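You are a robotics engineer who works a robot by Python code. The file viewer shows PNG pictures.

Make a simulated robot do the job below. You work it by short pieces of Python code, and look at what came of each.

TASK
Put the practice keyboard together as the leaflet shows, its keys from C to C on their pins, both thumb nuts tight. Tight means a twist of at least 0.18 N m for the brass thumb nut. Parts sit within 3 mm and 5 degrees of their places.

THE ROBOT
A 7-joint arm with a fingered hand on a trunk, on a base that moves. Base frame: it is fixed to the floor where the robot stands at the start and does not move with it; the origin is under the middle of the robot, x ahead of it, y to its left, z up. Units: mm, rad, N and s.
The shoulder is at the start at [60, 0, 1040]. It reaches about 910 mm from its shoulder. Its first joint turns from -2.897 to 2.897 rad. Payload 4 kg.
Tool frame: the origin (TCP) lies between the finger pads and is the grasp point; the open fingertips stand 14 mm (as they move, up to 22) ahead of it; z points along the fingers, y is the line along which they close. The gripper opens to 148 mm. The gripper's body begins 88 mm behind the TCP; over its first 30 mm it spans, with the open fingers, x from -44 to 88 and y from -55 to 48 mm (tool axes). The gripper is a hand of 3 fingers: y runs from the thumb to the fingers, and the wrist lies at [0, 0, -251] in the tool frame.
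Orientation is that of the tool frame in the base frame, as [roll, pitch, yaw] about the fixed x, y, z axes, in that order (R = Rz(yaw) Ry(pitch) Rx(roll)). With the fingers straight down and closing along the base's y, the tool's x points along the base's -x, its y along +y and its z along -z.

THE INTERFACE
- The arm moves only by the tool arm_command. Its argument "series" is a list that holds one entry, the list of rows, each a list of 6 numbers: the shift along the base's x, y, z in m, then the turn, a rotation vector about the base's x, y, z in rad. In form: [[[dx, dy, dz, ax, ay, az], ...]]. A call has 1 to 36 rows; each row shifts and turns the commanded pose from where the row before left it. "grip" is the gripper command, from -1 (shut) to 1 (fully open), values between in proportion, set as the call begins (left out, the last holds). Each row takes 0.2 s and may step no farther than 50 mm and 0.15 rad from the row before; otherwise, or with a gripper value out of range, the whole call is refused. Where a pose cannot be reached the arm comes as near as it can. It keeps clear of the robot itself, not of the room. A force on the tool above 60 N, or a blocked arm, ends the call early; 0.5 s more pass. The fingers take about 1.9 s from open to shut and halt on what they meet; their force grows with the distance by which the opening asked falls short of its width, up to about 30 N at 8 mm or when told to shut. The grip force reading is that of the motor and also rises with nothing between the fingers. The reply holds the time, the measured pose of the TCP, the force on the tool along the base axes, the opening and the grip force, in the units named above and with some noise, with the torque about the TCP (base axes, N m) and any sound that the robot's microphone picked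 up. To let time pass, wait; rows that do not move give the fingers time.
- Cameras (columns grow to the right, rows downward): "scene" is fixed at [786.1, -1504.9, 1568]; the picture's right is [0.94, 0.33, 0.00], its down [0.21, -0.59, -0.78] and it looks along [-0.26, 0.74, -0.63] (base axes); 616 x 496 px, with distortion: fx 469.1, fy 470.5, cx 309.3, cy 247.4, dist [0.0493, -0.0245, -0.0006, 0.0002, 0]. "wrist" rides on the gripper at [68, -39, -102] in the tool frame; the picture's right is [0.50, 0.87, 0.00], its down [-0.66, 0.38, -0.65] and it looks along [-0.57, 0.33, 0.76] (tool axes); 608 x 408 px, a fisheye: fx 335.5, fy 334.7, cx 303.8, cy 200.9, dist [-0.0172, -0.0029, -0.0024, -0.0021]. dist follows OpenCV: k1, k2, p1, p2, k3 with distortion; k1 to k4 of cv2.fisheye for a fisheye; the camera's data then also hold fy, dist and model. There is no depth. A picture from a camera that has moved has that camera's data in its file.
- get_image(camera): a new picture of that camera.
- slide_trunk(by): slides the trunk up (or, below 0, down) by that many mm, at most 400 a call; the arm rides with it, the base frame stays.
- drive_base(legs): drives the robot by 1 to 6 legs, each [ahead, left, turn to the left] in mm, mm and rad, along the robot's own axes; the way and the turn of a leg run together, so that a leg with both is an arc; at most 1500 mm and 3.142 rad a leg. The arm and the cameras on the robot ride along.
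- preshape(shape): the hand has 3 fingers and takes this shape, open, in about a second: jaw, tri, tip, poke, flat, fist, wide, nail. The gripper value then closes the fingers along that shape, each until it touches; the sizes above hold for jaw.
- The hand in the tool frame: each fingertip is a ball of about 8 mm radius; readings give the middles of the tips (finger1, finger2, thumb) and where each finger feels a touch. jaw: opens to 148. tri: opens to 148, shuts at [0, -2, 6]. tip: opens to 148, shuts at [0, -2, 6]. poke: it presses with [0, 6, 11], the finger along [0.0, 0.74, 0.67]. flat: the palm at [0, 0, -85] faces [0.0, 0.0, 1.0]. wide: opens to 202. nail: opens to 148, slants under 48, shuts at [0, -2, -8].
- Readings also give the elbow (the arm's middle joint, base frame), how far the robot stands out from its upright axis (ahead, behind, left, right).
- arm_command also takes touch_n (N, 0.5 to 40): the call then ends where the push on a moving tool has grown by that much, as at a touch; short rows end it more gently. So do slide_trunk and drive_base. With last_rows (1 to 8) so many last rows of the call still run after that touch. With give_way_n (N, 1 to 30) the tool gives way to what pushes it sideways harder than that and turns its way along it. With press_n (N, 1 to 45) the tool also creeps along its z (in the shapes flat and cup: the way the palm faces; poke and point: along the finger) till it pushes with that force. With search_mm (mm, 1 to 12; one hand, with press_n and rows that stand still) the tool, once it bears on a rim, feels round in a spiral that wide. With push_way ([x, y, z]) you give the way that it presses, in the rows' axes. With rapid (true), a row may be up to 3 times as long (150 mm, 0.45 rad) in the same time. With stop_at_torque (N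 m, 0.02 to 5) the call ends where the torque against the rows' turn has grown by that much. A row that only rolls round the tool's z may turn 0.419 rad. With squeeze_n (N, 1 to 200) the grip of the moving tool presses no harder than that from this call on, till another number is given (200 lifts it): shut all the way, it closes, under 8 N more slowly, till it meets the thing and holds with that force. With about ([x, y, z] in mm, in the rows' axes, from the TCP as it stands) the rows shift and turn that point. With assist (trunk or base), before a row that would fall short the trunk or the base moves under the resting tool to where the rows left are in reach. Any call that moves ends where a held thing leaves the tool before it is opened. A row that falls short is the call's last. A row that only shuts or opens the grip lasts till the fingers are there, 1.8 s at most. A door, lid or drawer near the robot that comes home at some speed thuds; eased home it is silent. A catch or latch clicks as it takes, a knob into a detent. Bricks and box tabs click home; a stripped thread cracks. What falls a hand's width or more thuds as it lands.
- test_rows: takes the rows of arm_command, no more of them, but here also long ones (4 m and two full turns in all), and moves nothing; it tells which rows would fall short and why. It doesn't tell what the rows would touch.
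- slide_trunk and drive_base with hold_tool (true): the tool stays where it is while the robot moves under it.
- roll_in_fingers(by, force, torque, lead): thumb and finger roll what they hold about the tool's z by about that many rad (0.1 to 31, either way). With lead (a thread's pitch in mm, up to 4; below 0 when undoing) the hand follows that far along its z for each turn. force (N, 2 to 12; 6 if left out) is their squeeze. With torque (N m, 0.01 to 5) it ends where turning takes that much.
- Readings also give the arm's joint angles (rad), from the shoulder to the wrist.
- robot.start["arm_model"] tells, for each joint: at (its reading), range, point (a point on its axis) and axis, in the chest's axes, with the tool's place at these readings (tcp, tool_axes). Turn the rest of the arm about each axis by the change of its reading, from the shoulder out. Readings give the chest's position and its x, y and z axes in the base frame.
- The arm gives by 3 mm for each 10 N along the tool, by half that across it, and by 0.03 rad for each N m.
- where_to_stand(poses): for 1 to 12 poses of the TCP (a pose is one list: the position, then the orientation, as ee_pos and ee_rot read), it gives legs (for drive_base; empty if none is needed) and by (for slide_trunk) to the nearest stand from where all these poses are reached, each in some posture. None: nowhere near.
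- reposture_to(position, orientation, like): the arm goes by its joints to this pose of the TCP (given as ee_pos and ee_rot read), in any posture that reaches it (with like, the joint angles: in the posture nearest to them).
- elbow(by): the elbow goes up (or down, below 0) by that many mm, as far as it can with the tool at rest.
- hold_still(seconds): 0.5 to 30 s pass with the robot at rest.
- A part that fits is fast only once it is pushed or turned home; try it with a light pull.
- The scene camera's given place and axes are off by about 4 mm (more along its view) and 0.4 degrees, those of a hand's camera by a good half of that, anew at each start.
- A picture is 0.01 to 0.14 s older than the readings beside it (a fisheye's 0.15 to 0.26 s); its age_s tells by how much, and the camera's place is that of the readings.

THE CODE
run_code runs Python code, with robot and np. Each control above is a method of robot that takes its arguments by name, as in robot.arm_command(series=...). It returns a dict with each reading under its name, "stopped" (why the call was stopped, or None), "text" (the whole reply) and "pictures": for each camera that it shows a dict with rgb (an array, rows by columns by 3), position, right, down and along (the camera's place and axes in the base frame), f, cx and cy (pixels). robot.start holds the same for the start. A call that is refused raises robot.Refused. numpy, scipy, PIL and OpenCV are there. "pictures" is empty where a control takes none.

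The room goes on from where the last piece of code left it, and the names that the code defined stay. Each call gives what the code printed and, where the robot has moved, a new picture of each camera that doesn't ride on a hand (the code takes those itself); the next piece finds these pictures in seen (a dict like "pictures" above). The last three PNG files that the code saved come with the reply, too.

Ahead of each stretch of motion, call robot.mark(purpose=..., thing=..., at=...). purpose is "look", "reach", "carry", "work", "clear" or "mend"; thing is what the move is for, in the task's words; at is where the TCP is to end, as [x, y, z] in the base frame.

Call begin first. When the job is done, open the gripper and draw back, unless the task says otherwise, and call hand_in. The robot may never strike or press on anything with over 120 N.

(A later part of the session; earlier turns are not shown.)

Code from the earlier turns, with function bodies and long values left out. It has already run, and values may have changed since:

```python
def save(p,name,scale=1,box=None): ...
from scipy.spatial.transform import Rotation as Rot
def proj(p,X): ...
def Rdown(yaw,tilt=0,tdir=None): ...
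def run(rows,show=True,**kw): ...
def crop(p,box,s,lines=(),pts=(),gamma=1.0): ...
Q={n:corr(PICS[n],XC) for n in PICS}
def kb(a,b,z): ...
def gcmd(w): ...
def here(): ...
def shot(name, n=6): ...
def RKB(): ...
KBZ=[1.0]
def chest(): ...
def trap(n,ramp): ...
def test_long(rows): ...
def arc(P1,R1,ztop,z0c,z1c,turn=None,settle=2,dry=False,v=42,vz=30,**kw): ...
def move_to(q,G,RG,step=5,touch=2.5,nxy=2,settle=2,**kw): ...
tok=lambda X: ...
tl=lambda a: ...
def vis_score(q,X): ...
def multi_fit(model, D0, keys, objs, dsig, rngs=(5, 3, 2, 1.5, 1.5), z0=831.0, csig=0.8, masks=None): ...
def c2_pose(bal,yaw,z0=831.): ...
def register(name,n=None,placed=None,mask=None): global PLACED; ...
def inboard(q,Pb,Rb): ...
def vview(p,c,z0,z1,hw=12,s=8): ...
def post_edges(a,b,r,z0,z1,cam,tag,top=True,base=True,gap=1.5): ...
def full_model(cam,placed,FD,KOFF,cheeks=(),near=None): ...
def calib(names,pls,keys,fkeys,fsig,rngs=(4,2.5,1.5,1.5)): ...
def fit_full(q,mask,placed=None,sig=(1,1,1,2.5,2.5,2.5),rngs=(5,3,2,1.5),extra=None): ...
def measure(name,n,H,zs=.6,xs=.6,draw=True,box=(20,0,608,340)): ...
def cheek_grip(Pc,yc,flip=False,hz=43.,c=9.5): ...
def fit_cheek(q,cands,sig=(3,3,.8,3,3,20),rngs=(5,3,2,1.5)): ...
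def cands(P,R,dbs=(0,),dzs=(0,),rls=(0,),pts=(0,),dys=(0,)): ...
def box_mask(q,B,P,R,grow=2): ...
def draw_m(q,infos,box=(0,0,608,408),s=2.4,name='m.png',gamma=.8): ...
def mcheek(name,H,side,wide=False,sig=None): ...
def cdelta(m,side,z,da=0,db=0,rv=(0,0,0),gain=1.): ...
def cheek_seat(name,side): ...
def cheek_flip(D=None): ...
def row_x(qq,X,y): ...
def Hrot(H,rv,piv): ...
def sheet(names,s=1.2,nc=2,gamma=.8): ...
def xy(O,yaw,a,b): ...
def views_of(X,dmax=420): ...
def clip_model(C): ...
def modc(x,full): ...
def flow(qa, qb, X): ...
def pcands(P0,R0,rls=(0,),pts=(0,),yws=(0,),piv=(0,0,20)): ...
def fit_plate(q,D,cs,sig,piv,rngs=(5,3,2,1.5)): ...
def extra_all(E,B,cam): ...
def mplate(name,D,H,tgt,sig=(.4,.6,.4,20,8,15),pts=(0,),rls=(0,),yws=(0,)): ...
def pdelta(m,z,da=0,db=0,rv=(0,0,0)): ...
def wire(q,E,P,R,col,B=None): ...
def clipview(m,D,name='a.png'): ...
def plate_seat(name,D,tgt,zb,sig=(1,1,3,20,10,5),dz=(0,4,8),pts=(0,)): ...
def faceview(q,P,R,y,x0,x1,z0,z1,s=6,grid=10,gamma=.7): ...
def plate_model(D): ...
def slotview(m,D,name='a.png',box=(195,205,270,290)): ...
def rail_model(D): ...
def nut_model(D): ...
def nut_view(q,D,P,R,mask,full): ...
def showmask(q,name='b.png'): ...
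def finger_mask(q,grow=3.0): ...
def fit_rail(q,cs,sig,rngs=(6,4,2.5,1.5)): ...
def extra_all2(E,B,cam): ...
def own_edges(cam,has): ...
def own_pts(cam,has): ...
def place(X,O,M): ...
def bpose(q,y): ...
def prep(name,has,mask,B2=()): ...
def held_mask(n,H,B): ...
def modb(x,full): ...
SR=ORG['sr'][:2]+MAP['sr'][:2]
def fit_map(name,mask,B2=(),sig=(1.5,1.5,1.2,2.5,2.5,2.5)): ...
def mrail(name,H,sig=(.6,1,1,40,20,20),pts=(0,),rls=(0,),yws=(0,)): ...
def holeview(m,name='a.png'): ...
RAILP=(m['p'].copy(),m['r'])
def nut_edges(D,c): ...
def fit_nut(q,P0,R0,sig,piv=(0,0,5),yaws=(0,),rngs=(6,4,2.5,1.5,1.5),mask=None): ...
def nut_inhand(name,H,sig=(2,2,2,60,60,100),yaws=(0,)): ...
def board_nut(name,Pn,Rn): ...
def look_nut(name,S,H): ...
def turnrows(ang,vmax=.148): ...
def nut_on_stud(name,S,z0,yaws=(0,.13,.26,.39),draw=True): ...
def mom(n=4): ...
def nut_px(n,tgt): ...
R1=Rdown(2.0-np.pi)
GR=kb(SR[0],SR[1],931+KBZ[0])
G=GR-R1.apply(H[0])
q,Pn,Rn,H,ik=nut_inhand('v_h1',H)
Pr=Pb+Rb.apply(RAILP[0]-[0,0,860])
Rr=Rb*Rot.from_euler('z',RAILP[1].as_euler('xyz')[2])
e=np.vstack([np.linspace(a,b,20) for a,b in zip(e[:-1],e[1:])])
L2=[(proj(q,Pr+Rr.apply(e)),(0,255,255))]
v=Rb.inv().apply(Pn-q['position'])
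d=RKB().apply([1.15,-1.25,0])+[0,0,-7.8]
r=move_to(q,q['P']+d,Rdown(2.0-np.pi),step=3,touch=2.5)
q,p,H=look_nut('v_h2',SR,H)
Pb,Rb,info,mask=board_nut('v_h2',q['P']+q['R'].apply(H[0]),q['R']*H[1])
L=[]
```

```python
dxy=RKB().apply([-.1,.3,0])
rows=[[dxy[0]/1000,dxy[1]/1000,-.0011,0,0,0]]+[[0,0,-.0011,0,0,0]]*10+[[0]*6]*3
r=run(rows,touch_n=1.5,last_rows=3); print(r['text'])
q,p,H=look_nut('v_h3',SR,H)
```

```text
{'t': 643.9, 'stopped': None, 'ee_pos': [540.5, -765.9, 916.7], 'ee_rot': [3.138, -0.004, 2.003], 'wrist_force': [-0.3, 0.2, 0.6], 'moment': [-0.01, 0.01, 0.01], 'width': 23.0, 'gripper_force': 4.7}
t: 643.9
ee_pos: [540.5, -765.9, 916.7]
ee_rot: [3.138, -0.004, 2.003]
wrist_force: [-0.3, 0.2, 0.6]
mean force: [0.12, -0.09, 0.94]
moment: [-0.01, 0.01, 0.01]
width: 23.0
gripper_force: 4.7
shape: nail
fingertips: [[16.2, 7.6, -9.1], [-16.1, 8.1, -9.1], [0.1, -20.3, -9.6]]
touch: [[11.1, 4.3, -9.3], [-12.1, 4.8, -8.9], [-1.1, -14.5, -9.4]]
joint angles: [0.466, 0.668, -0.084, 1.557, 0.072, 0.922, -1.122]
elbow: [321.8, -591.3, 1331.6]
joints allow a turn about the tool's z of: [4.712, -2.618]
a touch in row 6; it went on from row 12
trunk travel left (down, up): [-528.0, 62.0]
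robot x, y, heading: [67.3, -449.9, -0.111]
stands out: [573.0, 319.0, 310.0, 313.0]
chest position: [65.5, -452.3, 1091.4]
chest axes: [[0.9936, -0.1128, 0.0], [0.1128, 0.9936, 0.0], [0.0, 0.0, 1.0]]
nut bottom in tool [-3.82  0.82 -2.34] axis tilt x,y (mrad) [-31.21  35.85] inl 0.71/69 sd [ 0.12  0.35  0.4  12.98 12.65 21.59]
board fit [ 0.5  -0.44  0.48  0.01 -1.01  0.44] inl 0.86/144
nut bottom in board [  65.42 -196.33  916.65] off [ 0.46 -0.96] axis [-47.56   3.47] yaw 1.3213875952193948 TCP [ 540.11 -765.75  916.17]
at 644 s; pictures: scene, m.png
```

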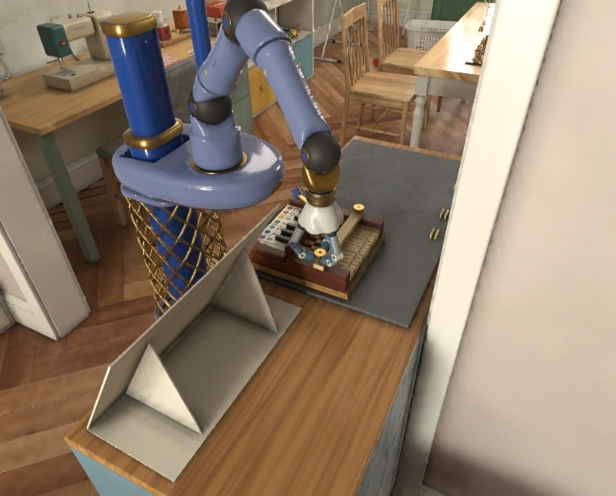

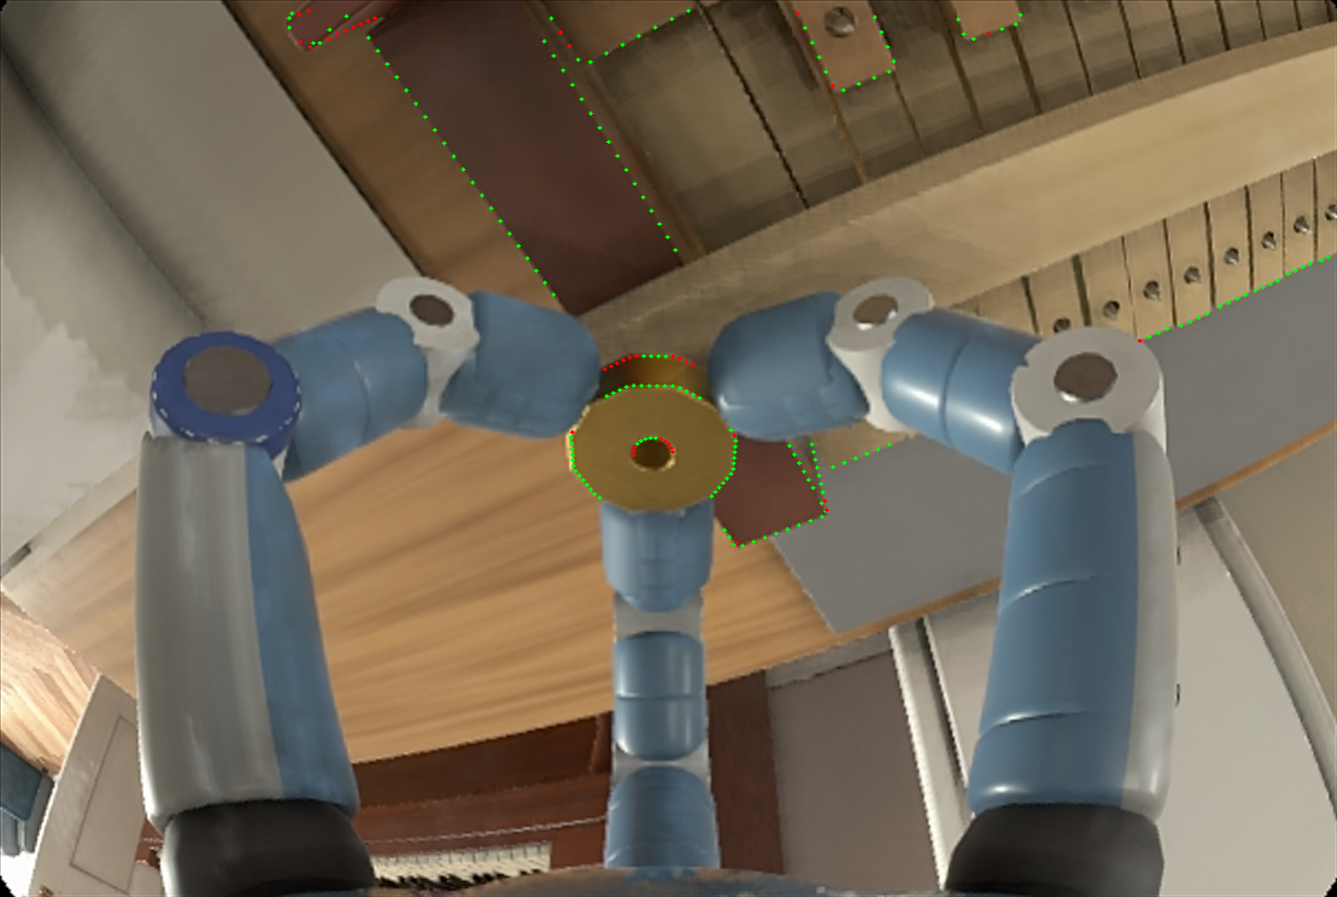

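```python
P,R=here()
robot.mark(purpose="work",thing="start the right thumb nut on its thread",at=[float(P[0]),float(P[1]),float(P[2]-8)])
rows=turnrows(-3.1); t=test_long(rows); print(len(rows),t); assert 'every row is in reach' in t
ab=R.apply([-.9,-1.4,-9])
r=run(rows+[[0]*6]*2,press_n=2.0,stop_at_torque=.12,about=[float(v) for v in ab]); print(r['text'])
q,p,H=look_nut('v_h4',SR,H)
```

```text
23 every row is in reach
fingertips at the last pose, as now bent (base frame): [[540.0, -784.0, 926.0], [526.0, -755.0, 926.0], [558.0, -757.0, 926.0]]
{'t': 649.4, 'stopped': None, 'ee_pos': [538.2, -768.1, 915.9], 'ee_rot': [3.135, -0.003, -1.103], 'wrist_force': [0.1, 0.2, 2.6], 'moment': [-0.02, 0.03, 0.01], 'width': 23.4, 'gripper_force': 4.5}
t: 649.4
ee_pos: [538.2, -768.1, 915.9]
ee_rot: [3.135, -0.003, -1.103]
wrist_force: [0.1, 0.2, 2.6]
mean force: [-0.04, 0.06, 2.18]
moment: [-0.02, 0.03, 0.01]
width: 23.4
gripper_force: 4.5
shape: nail
fingertips: [[16.1, 8.7, -9.8], [-17.3, 7.5, -8.2], [0.1, -20.3, -9.6]]
touch: [[9.4, 6.5, -9.8], [-11.4, 5.4, -9.1], [-1.2, -13.3, -8.4]]
joint angles: [0.023, 0.808, -0.764, 1.555, 0.616, 1.033, 1.604]
elbow: [378.6, -522.3, 1306.1]
joints allow a turn about the tool's z of: [1.571, -5.76]
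trunk travel left (down, up): [-528.0, 62.0]
robot x, y, heading: [67.3, -449.9, -0.111]
stands out: [605.0, 319.0, 310.0, 331.0]
chest position: [65.4, -452.2, 1091.4]
chest axes: [[0.9936, -0.1128, 0.0], [0.1128, 0.9936, -0.0001], [0.0, 0.0001, 1.0]]
nut bottom in tool [-3.04 -0.29 -4.56] axis tilt x,y (mrad) [-3.51 -2.06] inl 0.93/70 sd [ 0.1   0.28  0.34 10.73 10.23 21.18]
board fit [ 0.24  0.32  0.68  0.29 -1.1   0.71] inl 0.88/644
nut bottom in board [  60.66 -194.    918.78] off [-4.3   1.38] axis [5.9 0.8] yaw -1.8113643988729944 TCP [ 538.79 -768.15  916.14]
at 649 s; pictures: scene, m.png
```

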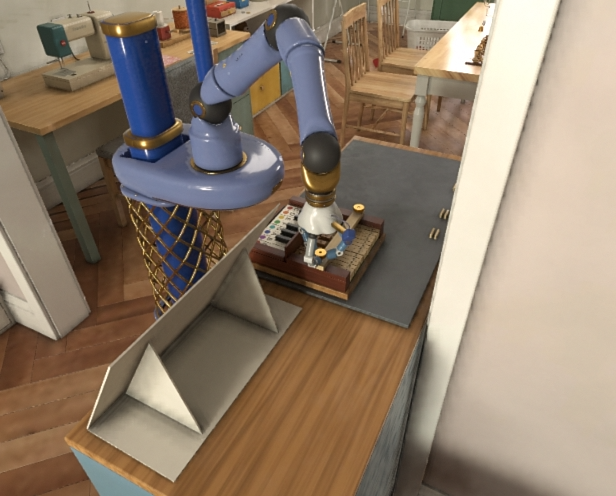

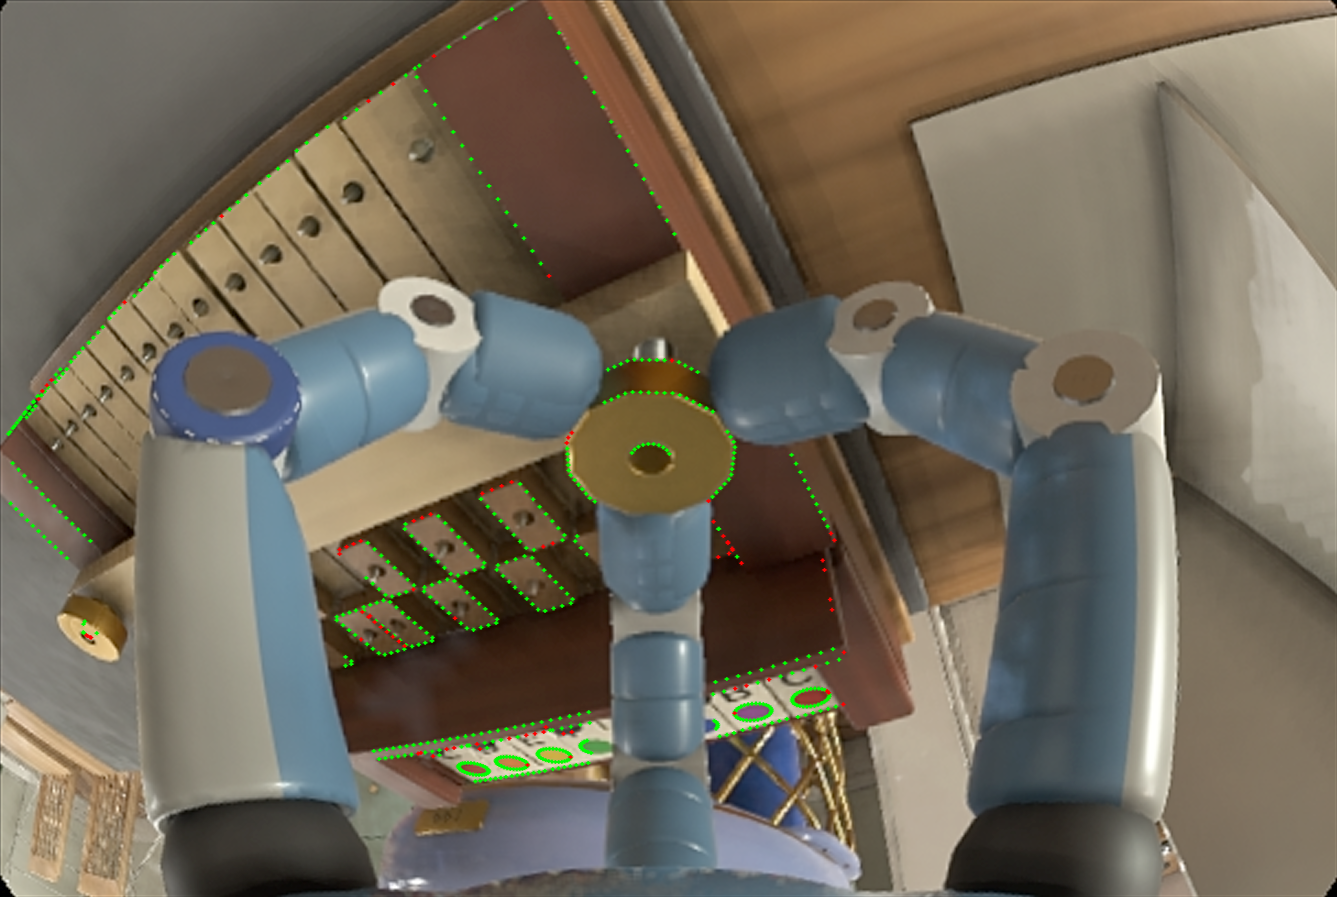

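```python
Pb,Rb,info,mask=board_nut('v_h4',q['P']+q['R'].apply(H[0]),q['R']*H[1])
L=[]
for z in (904.8,908):
    c=np.array([[SR[0]+3*np.cos(t),SR[1]+3*np.sin(t),z-860] for t in np.linspace(0,2*np.pi,30)]); L.append((proj(q,Pb+Rb.apply(c)),(255,0,0)))
save(crop(q,(275,135,320,180),16,lines=L),'b.png')
vd=np.array([-.896,.444,0]); cr=np.array([.444,.896,0])
robot.mark(purpose="mend",thing="centre the right thumb nut on its stud",at=[float(v) for v in q['P']+RKB().apply(-3.4*vd+.6*cr)+[0,0,-7]])
rows=[list(np.r_[RKB().apply(-vd*.34+(cr*.2 if i<3 else 0))/1000,0,0,0]) for i in range(10)]+[[0]*6]*5
r=run(rows,press_n=2.0); print(r['text'])
q,p,H=look_nut('v_h5',SR,H)
```

```text
{'t': 652.6, 'stopped': None, 'ee_pos': [541.6, -770.8, 909.5], 'ee_rot': [3.135, -0.003, -1.103], 'wrist_force': [-0.3, 0.5, -0.5], 'moment': [-0.02, 0.03, -0.01], 'width': 23.4, 'gripper_force': 4.7}
t: 652.6
ee_pos: [541.6, -770.8, 909.5]
ee_rot: [3.135, -0.003, -1.103]
wrist_force: [-0.3, 0.5, -0.5]
mean force: [-0.77, 0.11, -0.03]
moment: [-0.02, 0.03, -0.01]
width: 23.4
gripper_force: 4.7
shape: nail
fingertips: [[15.8, 9.1, -7.9], [-16.6, 7.6, -9.1], [-0.1, -20.0, -8.8]]
touch: [[10.9, 5.4, -8.6], [-12.1, 4.8, -9.3], [-1.0, -14.5, -8.5]]
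joint angles: [0.03, 0.824, -0.757, 1.545, 0.623, 1.028, 1.604]
elbow: [386.5, -523.5, 1301.6]
joints allow a turn about the tool's z of: [1.571, -5.76]
trunk travel left (down, up): [-528.0, 62.0]
robot x, y, heading: [67.3, -449.9, -0.111]
stands out: [608.0, 319.0, 310.0, 332.0]
chest position: [65.5, -452.3, 1091.4]
chest axes: [[0.9936, -0.1128, 0.0], [0.1128, 0.9936, 0.0], [0.0, 0.0, 1.0]]
nut bottom in tool [-2.7  -0.27 -4.26] axis tilt x,y (mrad) [-26.04  10.62] inl 0.80/75 sd [ 0.11  0.33  0.35 12.48 10.8  21.25]
board fit [ 0.05 -0.77  0.62 -0.22 -1.43  0.66] inl 0.84/645
nut bottom in board [  63.51 -195.1   912.05] off [-1.46  0.27] axis [ 29.76 -11.1 ] yaw -1.7970996443250709 TCP [ 541.19 -770.41  909.61]
at 653 s; pictures: scene, b.png, m.png
```

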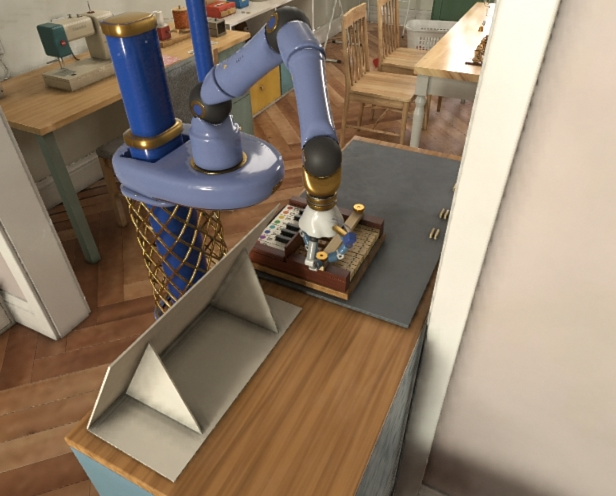

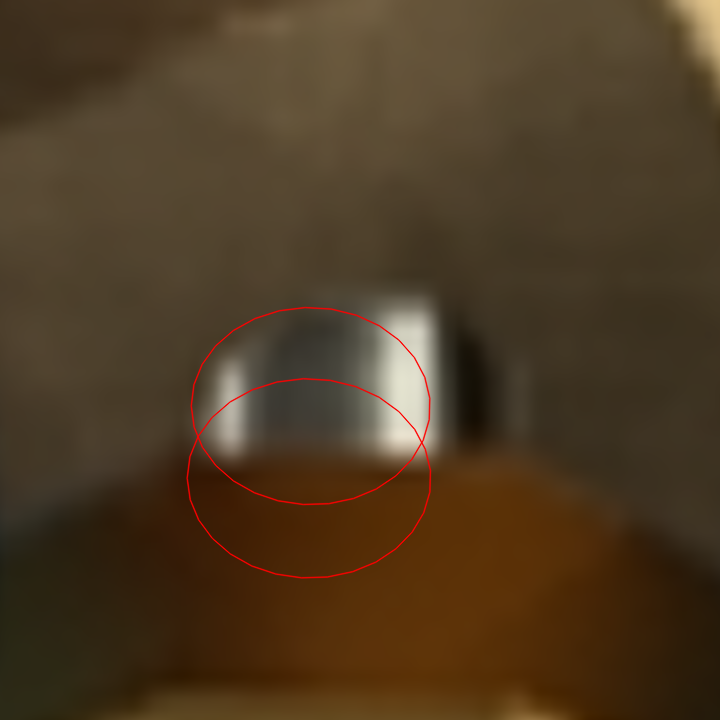

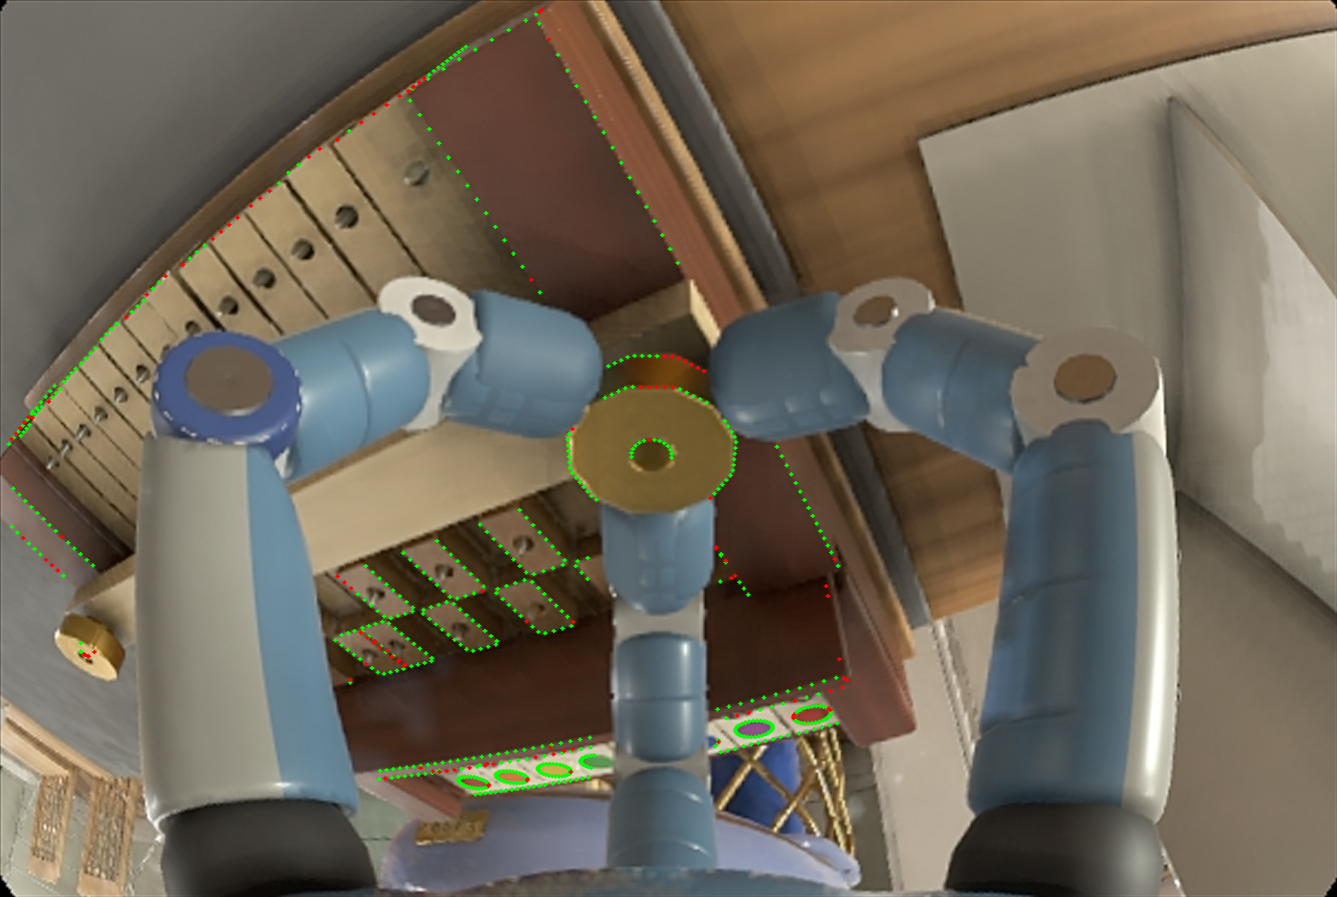

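```python
P,R=here(); nC=np.array([-2.3,-.7,-9])
robot.mark(purpose="work",thing="start the right thumb nut on its thread",at=[float(P[0]),float(P[1]),float(P[2]-1.5)])
rows=turnrows(3.3); t=test_long(rows); assert 'every row is in reach' in t,t
r=run(rows,press_n=1.5,stop_at_torque=.12,about=[float(v) for v in R.apply(nC)]); print(r['text'].split('trunk')[0].split('fingertips')[1])
q,p,H=look_nut('v_h6',SR,H)
```

```text
{'t': 654.6, 'stopped': 'stopped in row 8: the torque grew by the amount asked; the commanded pose is now the measured one', 'ee_pos': [541.1, -770.0, 907.2], 'ee_rot': [3.138, -0.008, -0.357], 'wrist_force': [-1.2, -1.0, -0.1], 'moment': [0.02, -0.04, -0.07], 'width': 22.6, 'gripper_force': 6.8}
STOPPED stopped in row 8: the torque grew by the amount asked; the commanded pose is now the measured one
: [[14.4, 9.2, -8.9], [-13.5, 10.1, -10.2], [-0.3, -20.2, -8.9]]
touch: [[9.9, 4.7, -8.7], [-9.3, 5.9, -10.1], [0.7, -13.8, -9.0]]
joint angles: [0.133, 0.761, -0.583, 1.56, 0.48, 0.958, 0.948]
elbow: [365.5, -541.3, 1314.0]
joints allow a turn about the tool's z of: [2.443, -4.887]

nut bottom in tool [-0.93 -0.82 -5.73] axis tilt x,y (mrad) [-5.07 -1.48] inl 0.88/66 sd [ 0.11  0.33  0.37 13.18 13.47 23.61]
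board fit [ 0.06 -1.42  0.33  3.04 -2.71 -8.6 ] inl 0.84/390
nut bottom in board [  63.89 -195.76  911.54] off [-1.08 -0.38] axis [0.82 5.71] yaw -1.1548576852423278 TCP [ 541.23 -769.31  907.21]
at 655 s; pictures: scene, m.png
```

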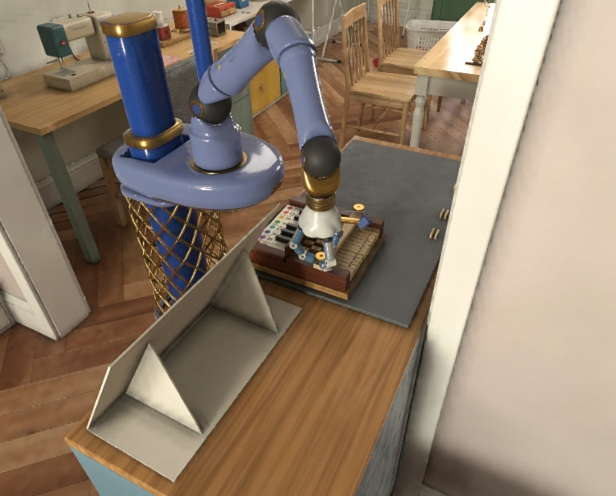

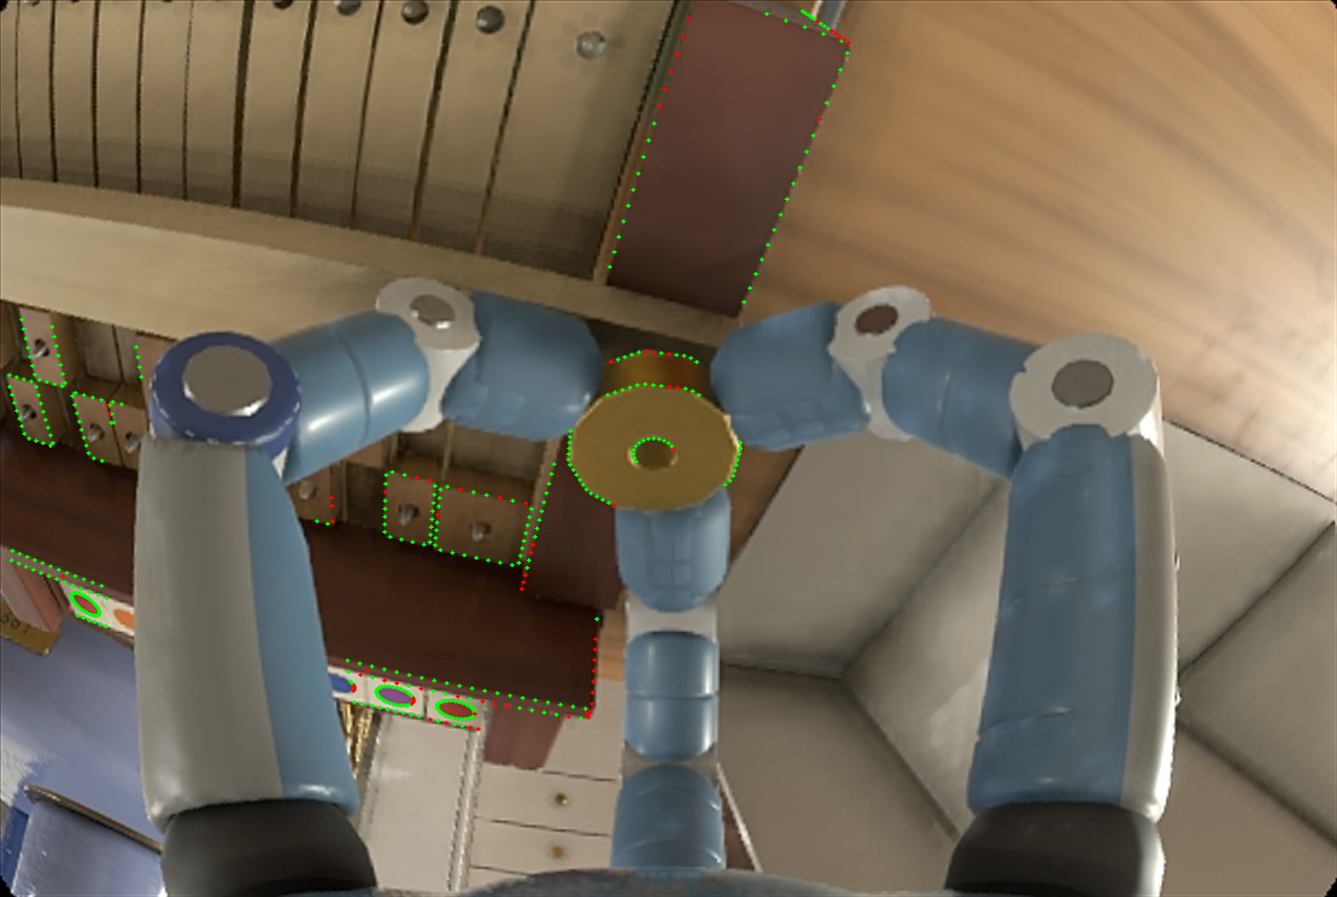

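```python
P,R=here(); nC=np.array([-1.3,-.7,-9])
rows=turnrows(-1.4); t=test_long(rows); assert 'every row is in reach' in t,t
r=run(rows+[[0]*6]*2,press_n=1.5,stop_at_torque=.17,about=[float(v) for v in R.apply(nC)]); print(r['mean force'] if 'mean force' in r else '',r['text'].split('trunk')[0].split('fingertips')[1])
q,p,H=look_nut('v_h7',SR,H)
```

```text
{'t': 657.6, 'stopped': None, 'ee_pos': [540.4, -767.9, 908.8], 'ee_rot': [3.132, -0.005, -1.743], 'wrist_force': [-1.6, 2.9, 1.4], 'moment': [0.0, -0.02, 0.03], 'width': 22.3, 'gripper_force': 7.1}
[-2.04, 3.65, 1.47] : [[14.9, 8.5, -8.9], [-15.1, 8.9, -8.7], [-0.3, -20.2, -8.9]]
touch: [[11.2, 3.6, -9.3], [-11.5, 5.0, -8.5], [0.2, -14.6, -8.6]]
joint angles: [-0.033, 0.873, -0.866, 1.553, 0.721, 1.066, 2.183]
elbow: [393.3, -508.1, 1291.6]
joints allow a turn about the tool's z of: [1.047, -6.283]

nut bottom in tool [-1.38 -1.57 -5.04] axis tilt x,y (mrad) [-10.99 -28.42] inl 0.74/62 sd [ 0.13  0.35  0.43 12.83 15.06 23.72]
board fit [ 0.97  0.13  0.9   0.8  -2.47  2.18] inl 0.85/527
nut bottom in board [  64.58 -194.78  910.81] off [-0.39  0.59] axis [-17.77  -4.64] yaw -2.5222998150911873 TCP [ 540.39 -767.78  907.99]
at 658 s; pictures: scene, m.png
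```

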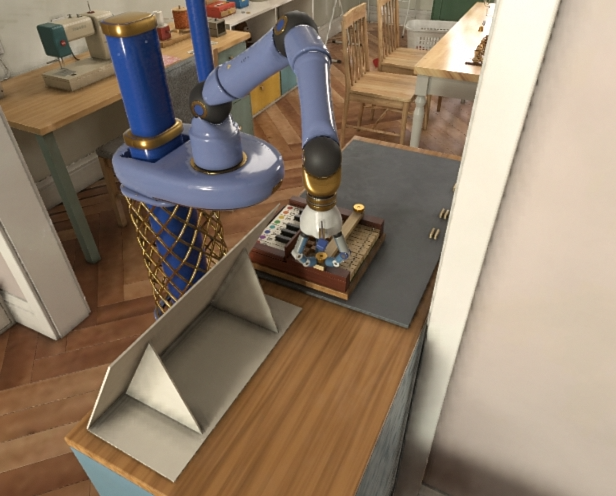

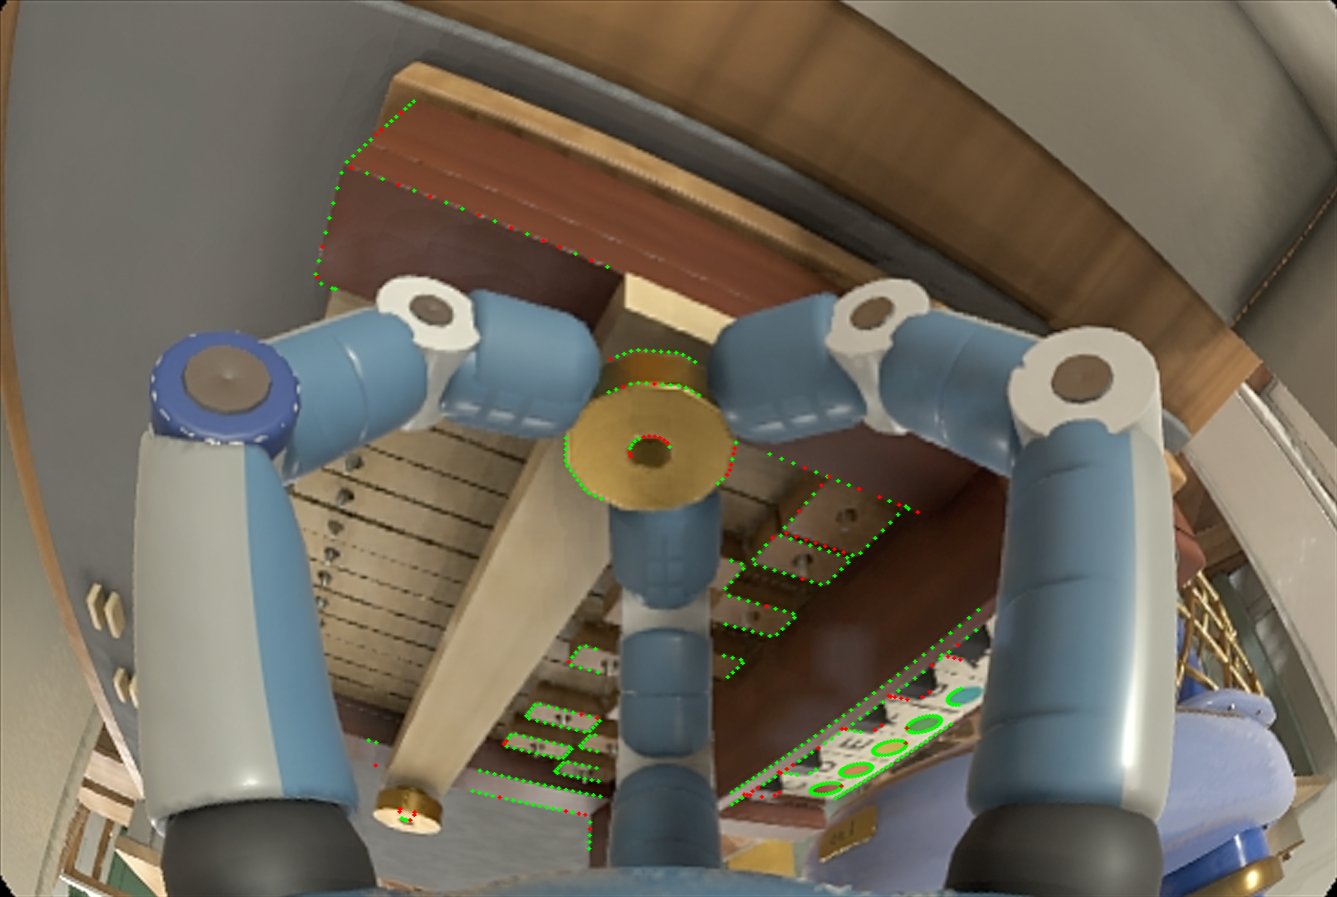

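```python
def rollrows(ang,vmax=.36,dz=0):
    n=2
    while np.diff(trap(n,2.5)).max()*abs(ang)>vmax: n+=1
    return [[0,0,float(s*dz/1000),0,0,float(s*ang)] for s in np.diff(trap(n,2.5))]
def rewind(yaw1,d=(0,0,0),straighten=False):
    r=run([[0]*6],grip=gcmd(33),show=False)
    P,R=here(); y=R.as_euler('xyz')[2]; ang=(yaw1-y)%(2*np.pi)
    dR=Rdown(y-np.pi)*R.inv() if straighten else Rot.identity()
    first=list(np.r_[np.array(d)/1000,(Rot.from_euler('z',.08)*dR).as_rotvec()])
    rows=[first]+rollrows(ang-.08); t=test_long(rows); assert 'every row is in reach' in t,t
    return run(rows)
P,R=here()
robot.mark(purpose="work",thing="screw the right thumb nut down",at=[541.2,-767.6,906.])
r=rewind(2.1,(.4,.9,1.5),True); print(r['joint angles'],r.get('touch'))
r=run([[0]*6],show=False)
q=shot('v_r0'); o=nut_on_stud('v_r0',SR,911); print(q['P'],q['R'].as_euler('xyz')*1000)
```

```text
{'t': 662.0, 'stopped': None, 'ee_pos': [540.6, -768.0, 907.3], 'ee_rot': [-3.135, 0.001, 2.096], 'wrist_force': [0.0, -0.8, 0.1], 'moment': [-0.03, 0.0, 0.05], 'width': 32.1, 'gripper_force': 0.0}
[0.538, 0.682, 0.021, 1.555, -0.023, 0.904, -1.145] None
v_r0 on axis: z 912.44 yaw 0.091 inl 0.57/108 | free: off [ 1.91 -0.5 ] z 909.88 axis [-3.53 -6.99] inl 0.72 | in tool [-2.36  2.45 -3.12] board inl 0.90
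[ 540.36 -767.81  908.51] [-3135.77     1.32  2096.88]
at 662 s; pictures: scene, m.png
```

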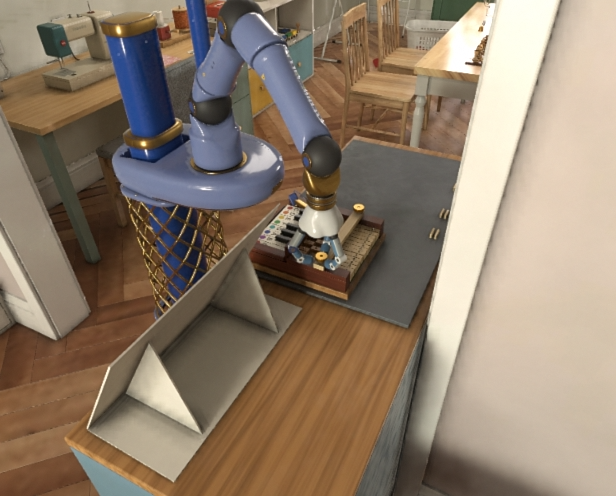

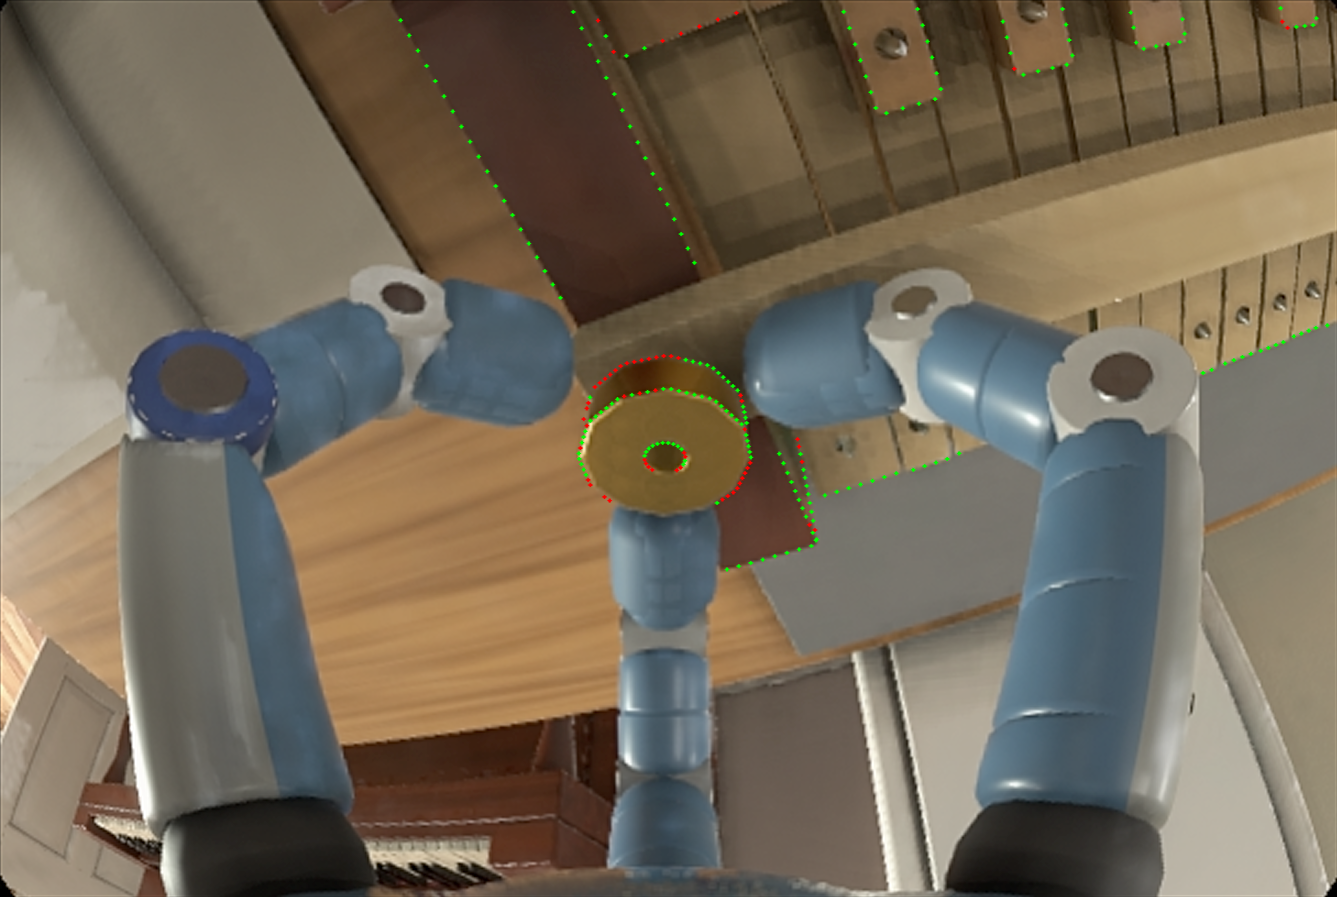

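```python
def stroke(ang=3.8,vmax=.3,tq=.11,dz=-.5):
    r=run([[0]*6]*2,grip=-1,squeeze_n=7,show=False); print('grip',r['mean force'],r['gripper_force'],r['fingertips'],r.get('touch'))
    rows=rollrows(-ang,vmax,dz); t=test_long(rows); assert 'every row is in reach' in t,t
    r=run(rows,stop_at_torque=tq); print('  j',r['joint angles'],r.get('touch'),[l for l in r['text'].split('\n') if 'sound' in l or 'click' in l or 'crack' in l]); return r
r=run([[.0012,.0003,.0013,0,0,0]],show=False)
r=stroke()
q=shot('v_r1'); o=nut_on_stud('v_r1',SR,910.5); print(q['P'],q['R'].as_euler('xyz')*1000)
```

```text
grip [0.47, 0.33, 0.45] 5.1 [[15.4, 8.6, -9.4], [-17.4, 10.0, -8.1], [0.3, -20.3, -9.2]] [[10.9, 4.6, -9.0], [-12.5, 6.5, -7.5], [0.7, -12.7, -9.0]]
{'t': 667.4, 'stopped': None, 'ee_pos': [542.5, -767.0, 909.8], 'ee_rot': [-3.131, -0.001, -1.709], 'wrist_force': [-1.0, -0.3, -0.9], 'moment': [-0.01, -0.02, 0.02], 'width': 22.9, 'gripper_force': 4.8}
  j [-0.017, 0.848, -0.836, 1.56, 0.705, 1.047, 2.152] [[10.5, 5.7, -8.2], [-10.9, 7.4, -7.7], [0.8, -12.5, -9.6]] []
v_r1 on axis: z 911.28 yaw 0.521 inl 0.45/64 | free: off [-0.47  0.38] z 910.48 axis [-8.76  5.37] inl 0.71 | in tool [-0.78  0.25 -2.61] board inl 0.85
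[ 541.75 -767.37  910.09] [-3132.14    -0.44 -1707.33]
at 667 s; pictures: scene, m.png
```

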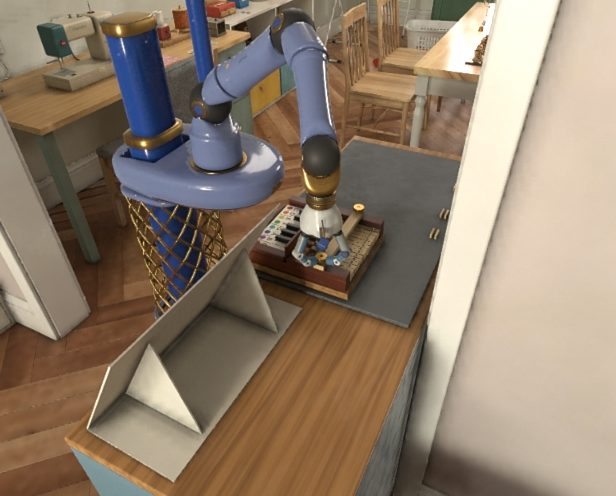

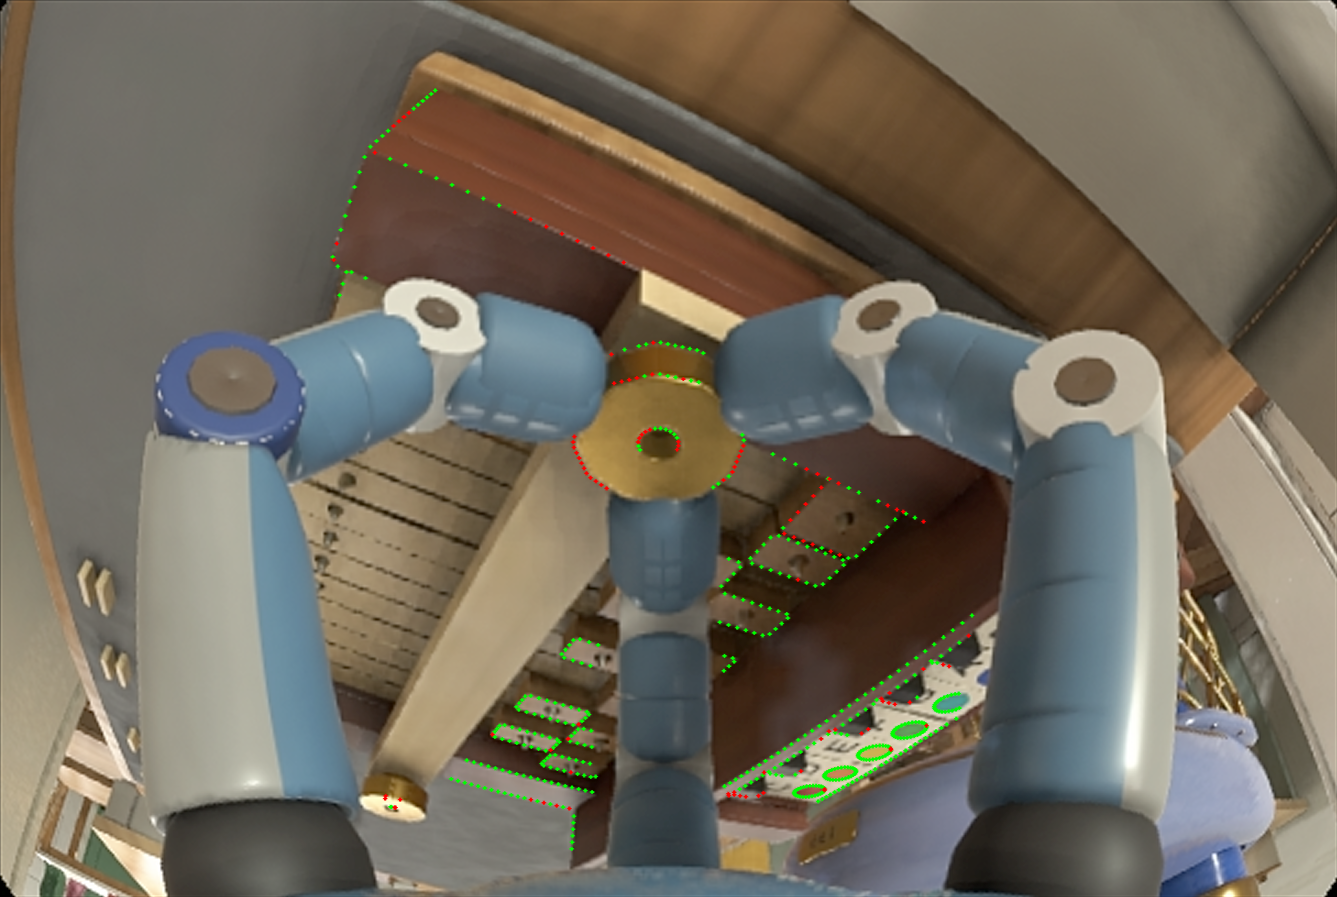

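```python
def rewind2(ang=3.8,dz=0):
    run([[0]*6],grip=gcmd(33),show=False)
    rows=rollrows(ang,.36,dz); t=test_long(rows); assert 'every row is in reach' in t,t
    return run(rows,show=False)
for i,dz in ((2,-.4),(3,-.1),(4,-.1)):
    r=rewind2(3.8,dz); print('rewound',r['ee_pos'],r['ee_rot'],r.get('touch'),r['stopped'])
    if r['stopped']: break
    r=stroke()
    q=shot('v_r%d'%i); o=nut_on_stud('v_r%d'%i,SR,910.5-.6*(i-1))
    if r['stopped']: break
save(np.hstack([crop(Q['v_r%d'%j],(250,150,350,240),4.5,gamma=.8) for j in range(1,i+1)]),'a.png')
```

```text
rewound [541.5, -767.1, 909.1] [-3.136, 0.002, 2.099] None None
grip [0.12, 0.35, 0.1] 5.0 [[15.5, 9.3, -7.5], [-17.4, 10.0, -8.4], [0.0, -20.3, -9.3]] [[10.2, 5.8, -7.9], [-10.8, 8.3, -8.0], [0.5, -14.3, -8.3]]
{'t': 676.3, 'stopped': None, 'ee_pos': [541.2, -768.0, 908.5], 'ee_rot': [-3.14, -0.001, -1.711], 'wrist_force': [-2.6, 0.2, -0.5], 'moment': [-0.01, -0.05, 0.06], 'width': 22.0, 'gripper_force': 6.5}
  j [-0.019, 0.859, -0.843, 1.552, 0.707, 1.056, 2.157] [[11.1, 5.8, -8.1], [-11.2, 7.5, -8.7], [-0.6, -12.8, -8.4]] []
v_r2 on axis: z 910.62 yaw 0.423 inl 0.36/67 | free: off [-0.55  0.45] z 909.65 axis [-20.47  -0.81] inl 0.69 | in tool [-1.54  0.37 -1.8 ] board inl 0.85
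rewound [542.8, -768.5, 910.1] [-3.139, 0.004, 2.098] None None
grip [0.2, -0.02, 0.19] 7.1 [[17.2, 9.2, -8.6], [-15.6, 8.9, -8.2], [0.4, -19.9, -9.5]] [[10.8, 7.3, -8.9], [-11.0, 6.7, -8.2], [-0.2, -13.7, -9.2]]
{'t': 685.6, 'stopped': None, 'ee_pos': [541.6, -768.8, 908.5], 'ee_rot': [-3.137, 0.002, -1.706], 'wrist_force': [-1.8, -2.7, 0.7], 'moment': [0.03, -0.03, 0.03], 'width': 23.1, 'gripper_force': 6.9}
  j [-0.021, 0.859, -0.846, 1.553, 0.712, 1.058, 2.15] [[11.4, 7.8, -8.6], [-11.0, 6.5, -8.0], [-2.1, -13.1, -9.0]] []
v_r3 on axis: z 909.57 yaw 0.362 inl 0.42/65 | free: off [-0.5   0.85] z 908.34 axis [-39.39 -10.39] inl 0.70 | in tool [-1.68  0.68 -0.8 ] board inl 0.84
rewound [541.7, -767.7, 909.9] [-3.137, -0.001, 2.097] None None
grip [0.82, 0.17, 0.47] 5.2 [[15.9, 9.0, -8.0], [-15.7, 9.3, -8.8], [0.1, -20.2, -8.7]] [[11.6, 6.6, -7.6], [-10.9, 6.1, -7.7], [-0.7, -12.7, -8.5]]
{'t': 694.5, 'stopped': None, 'ee_pos': [541.2, -766.7, 909.5], 'ee_rot': [-3.136, 0.0, -1.705], 'wrist_force': [-3.9, -0.7, 0.4], 'moment': [0.0, -0.03, 0.02], 'width': 22.5, 'gripper_force': 6.8}
  j [-0.023, 0.857, -0.848, 1.559, 0.716, 1.056, 2.143] [[11.8, 5.1, -7.6], [-11.3, 6.2, -7.7], [0.4, -13.2, -9.1]] []
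v_r4 on axis: z 908.12 yaw 0.363 inl 0.60/30 | free: off [-2.05 -0.1 ] z 908.03 axis [-9.43  2.78] inl 0.81 | in tool [-1.08 -0.14 -0.9 ] board inl 0.49
at 694 s; pictures: scene, m.png, a.png
```

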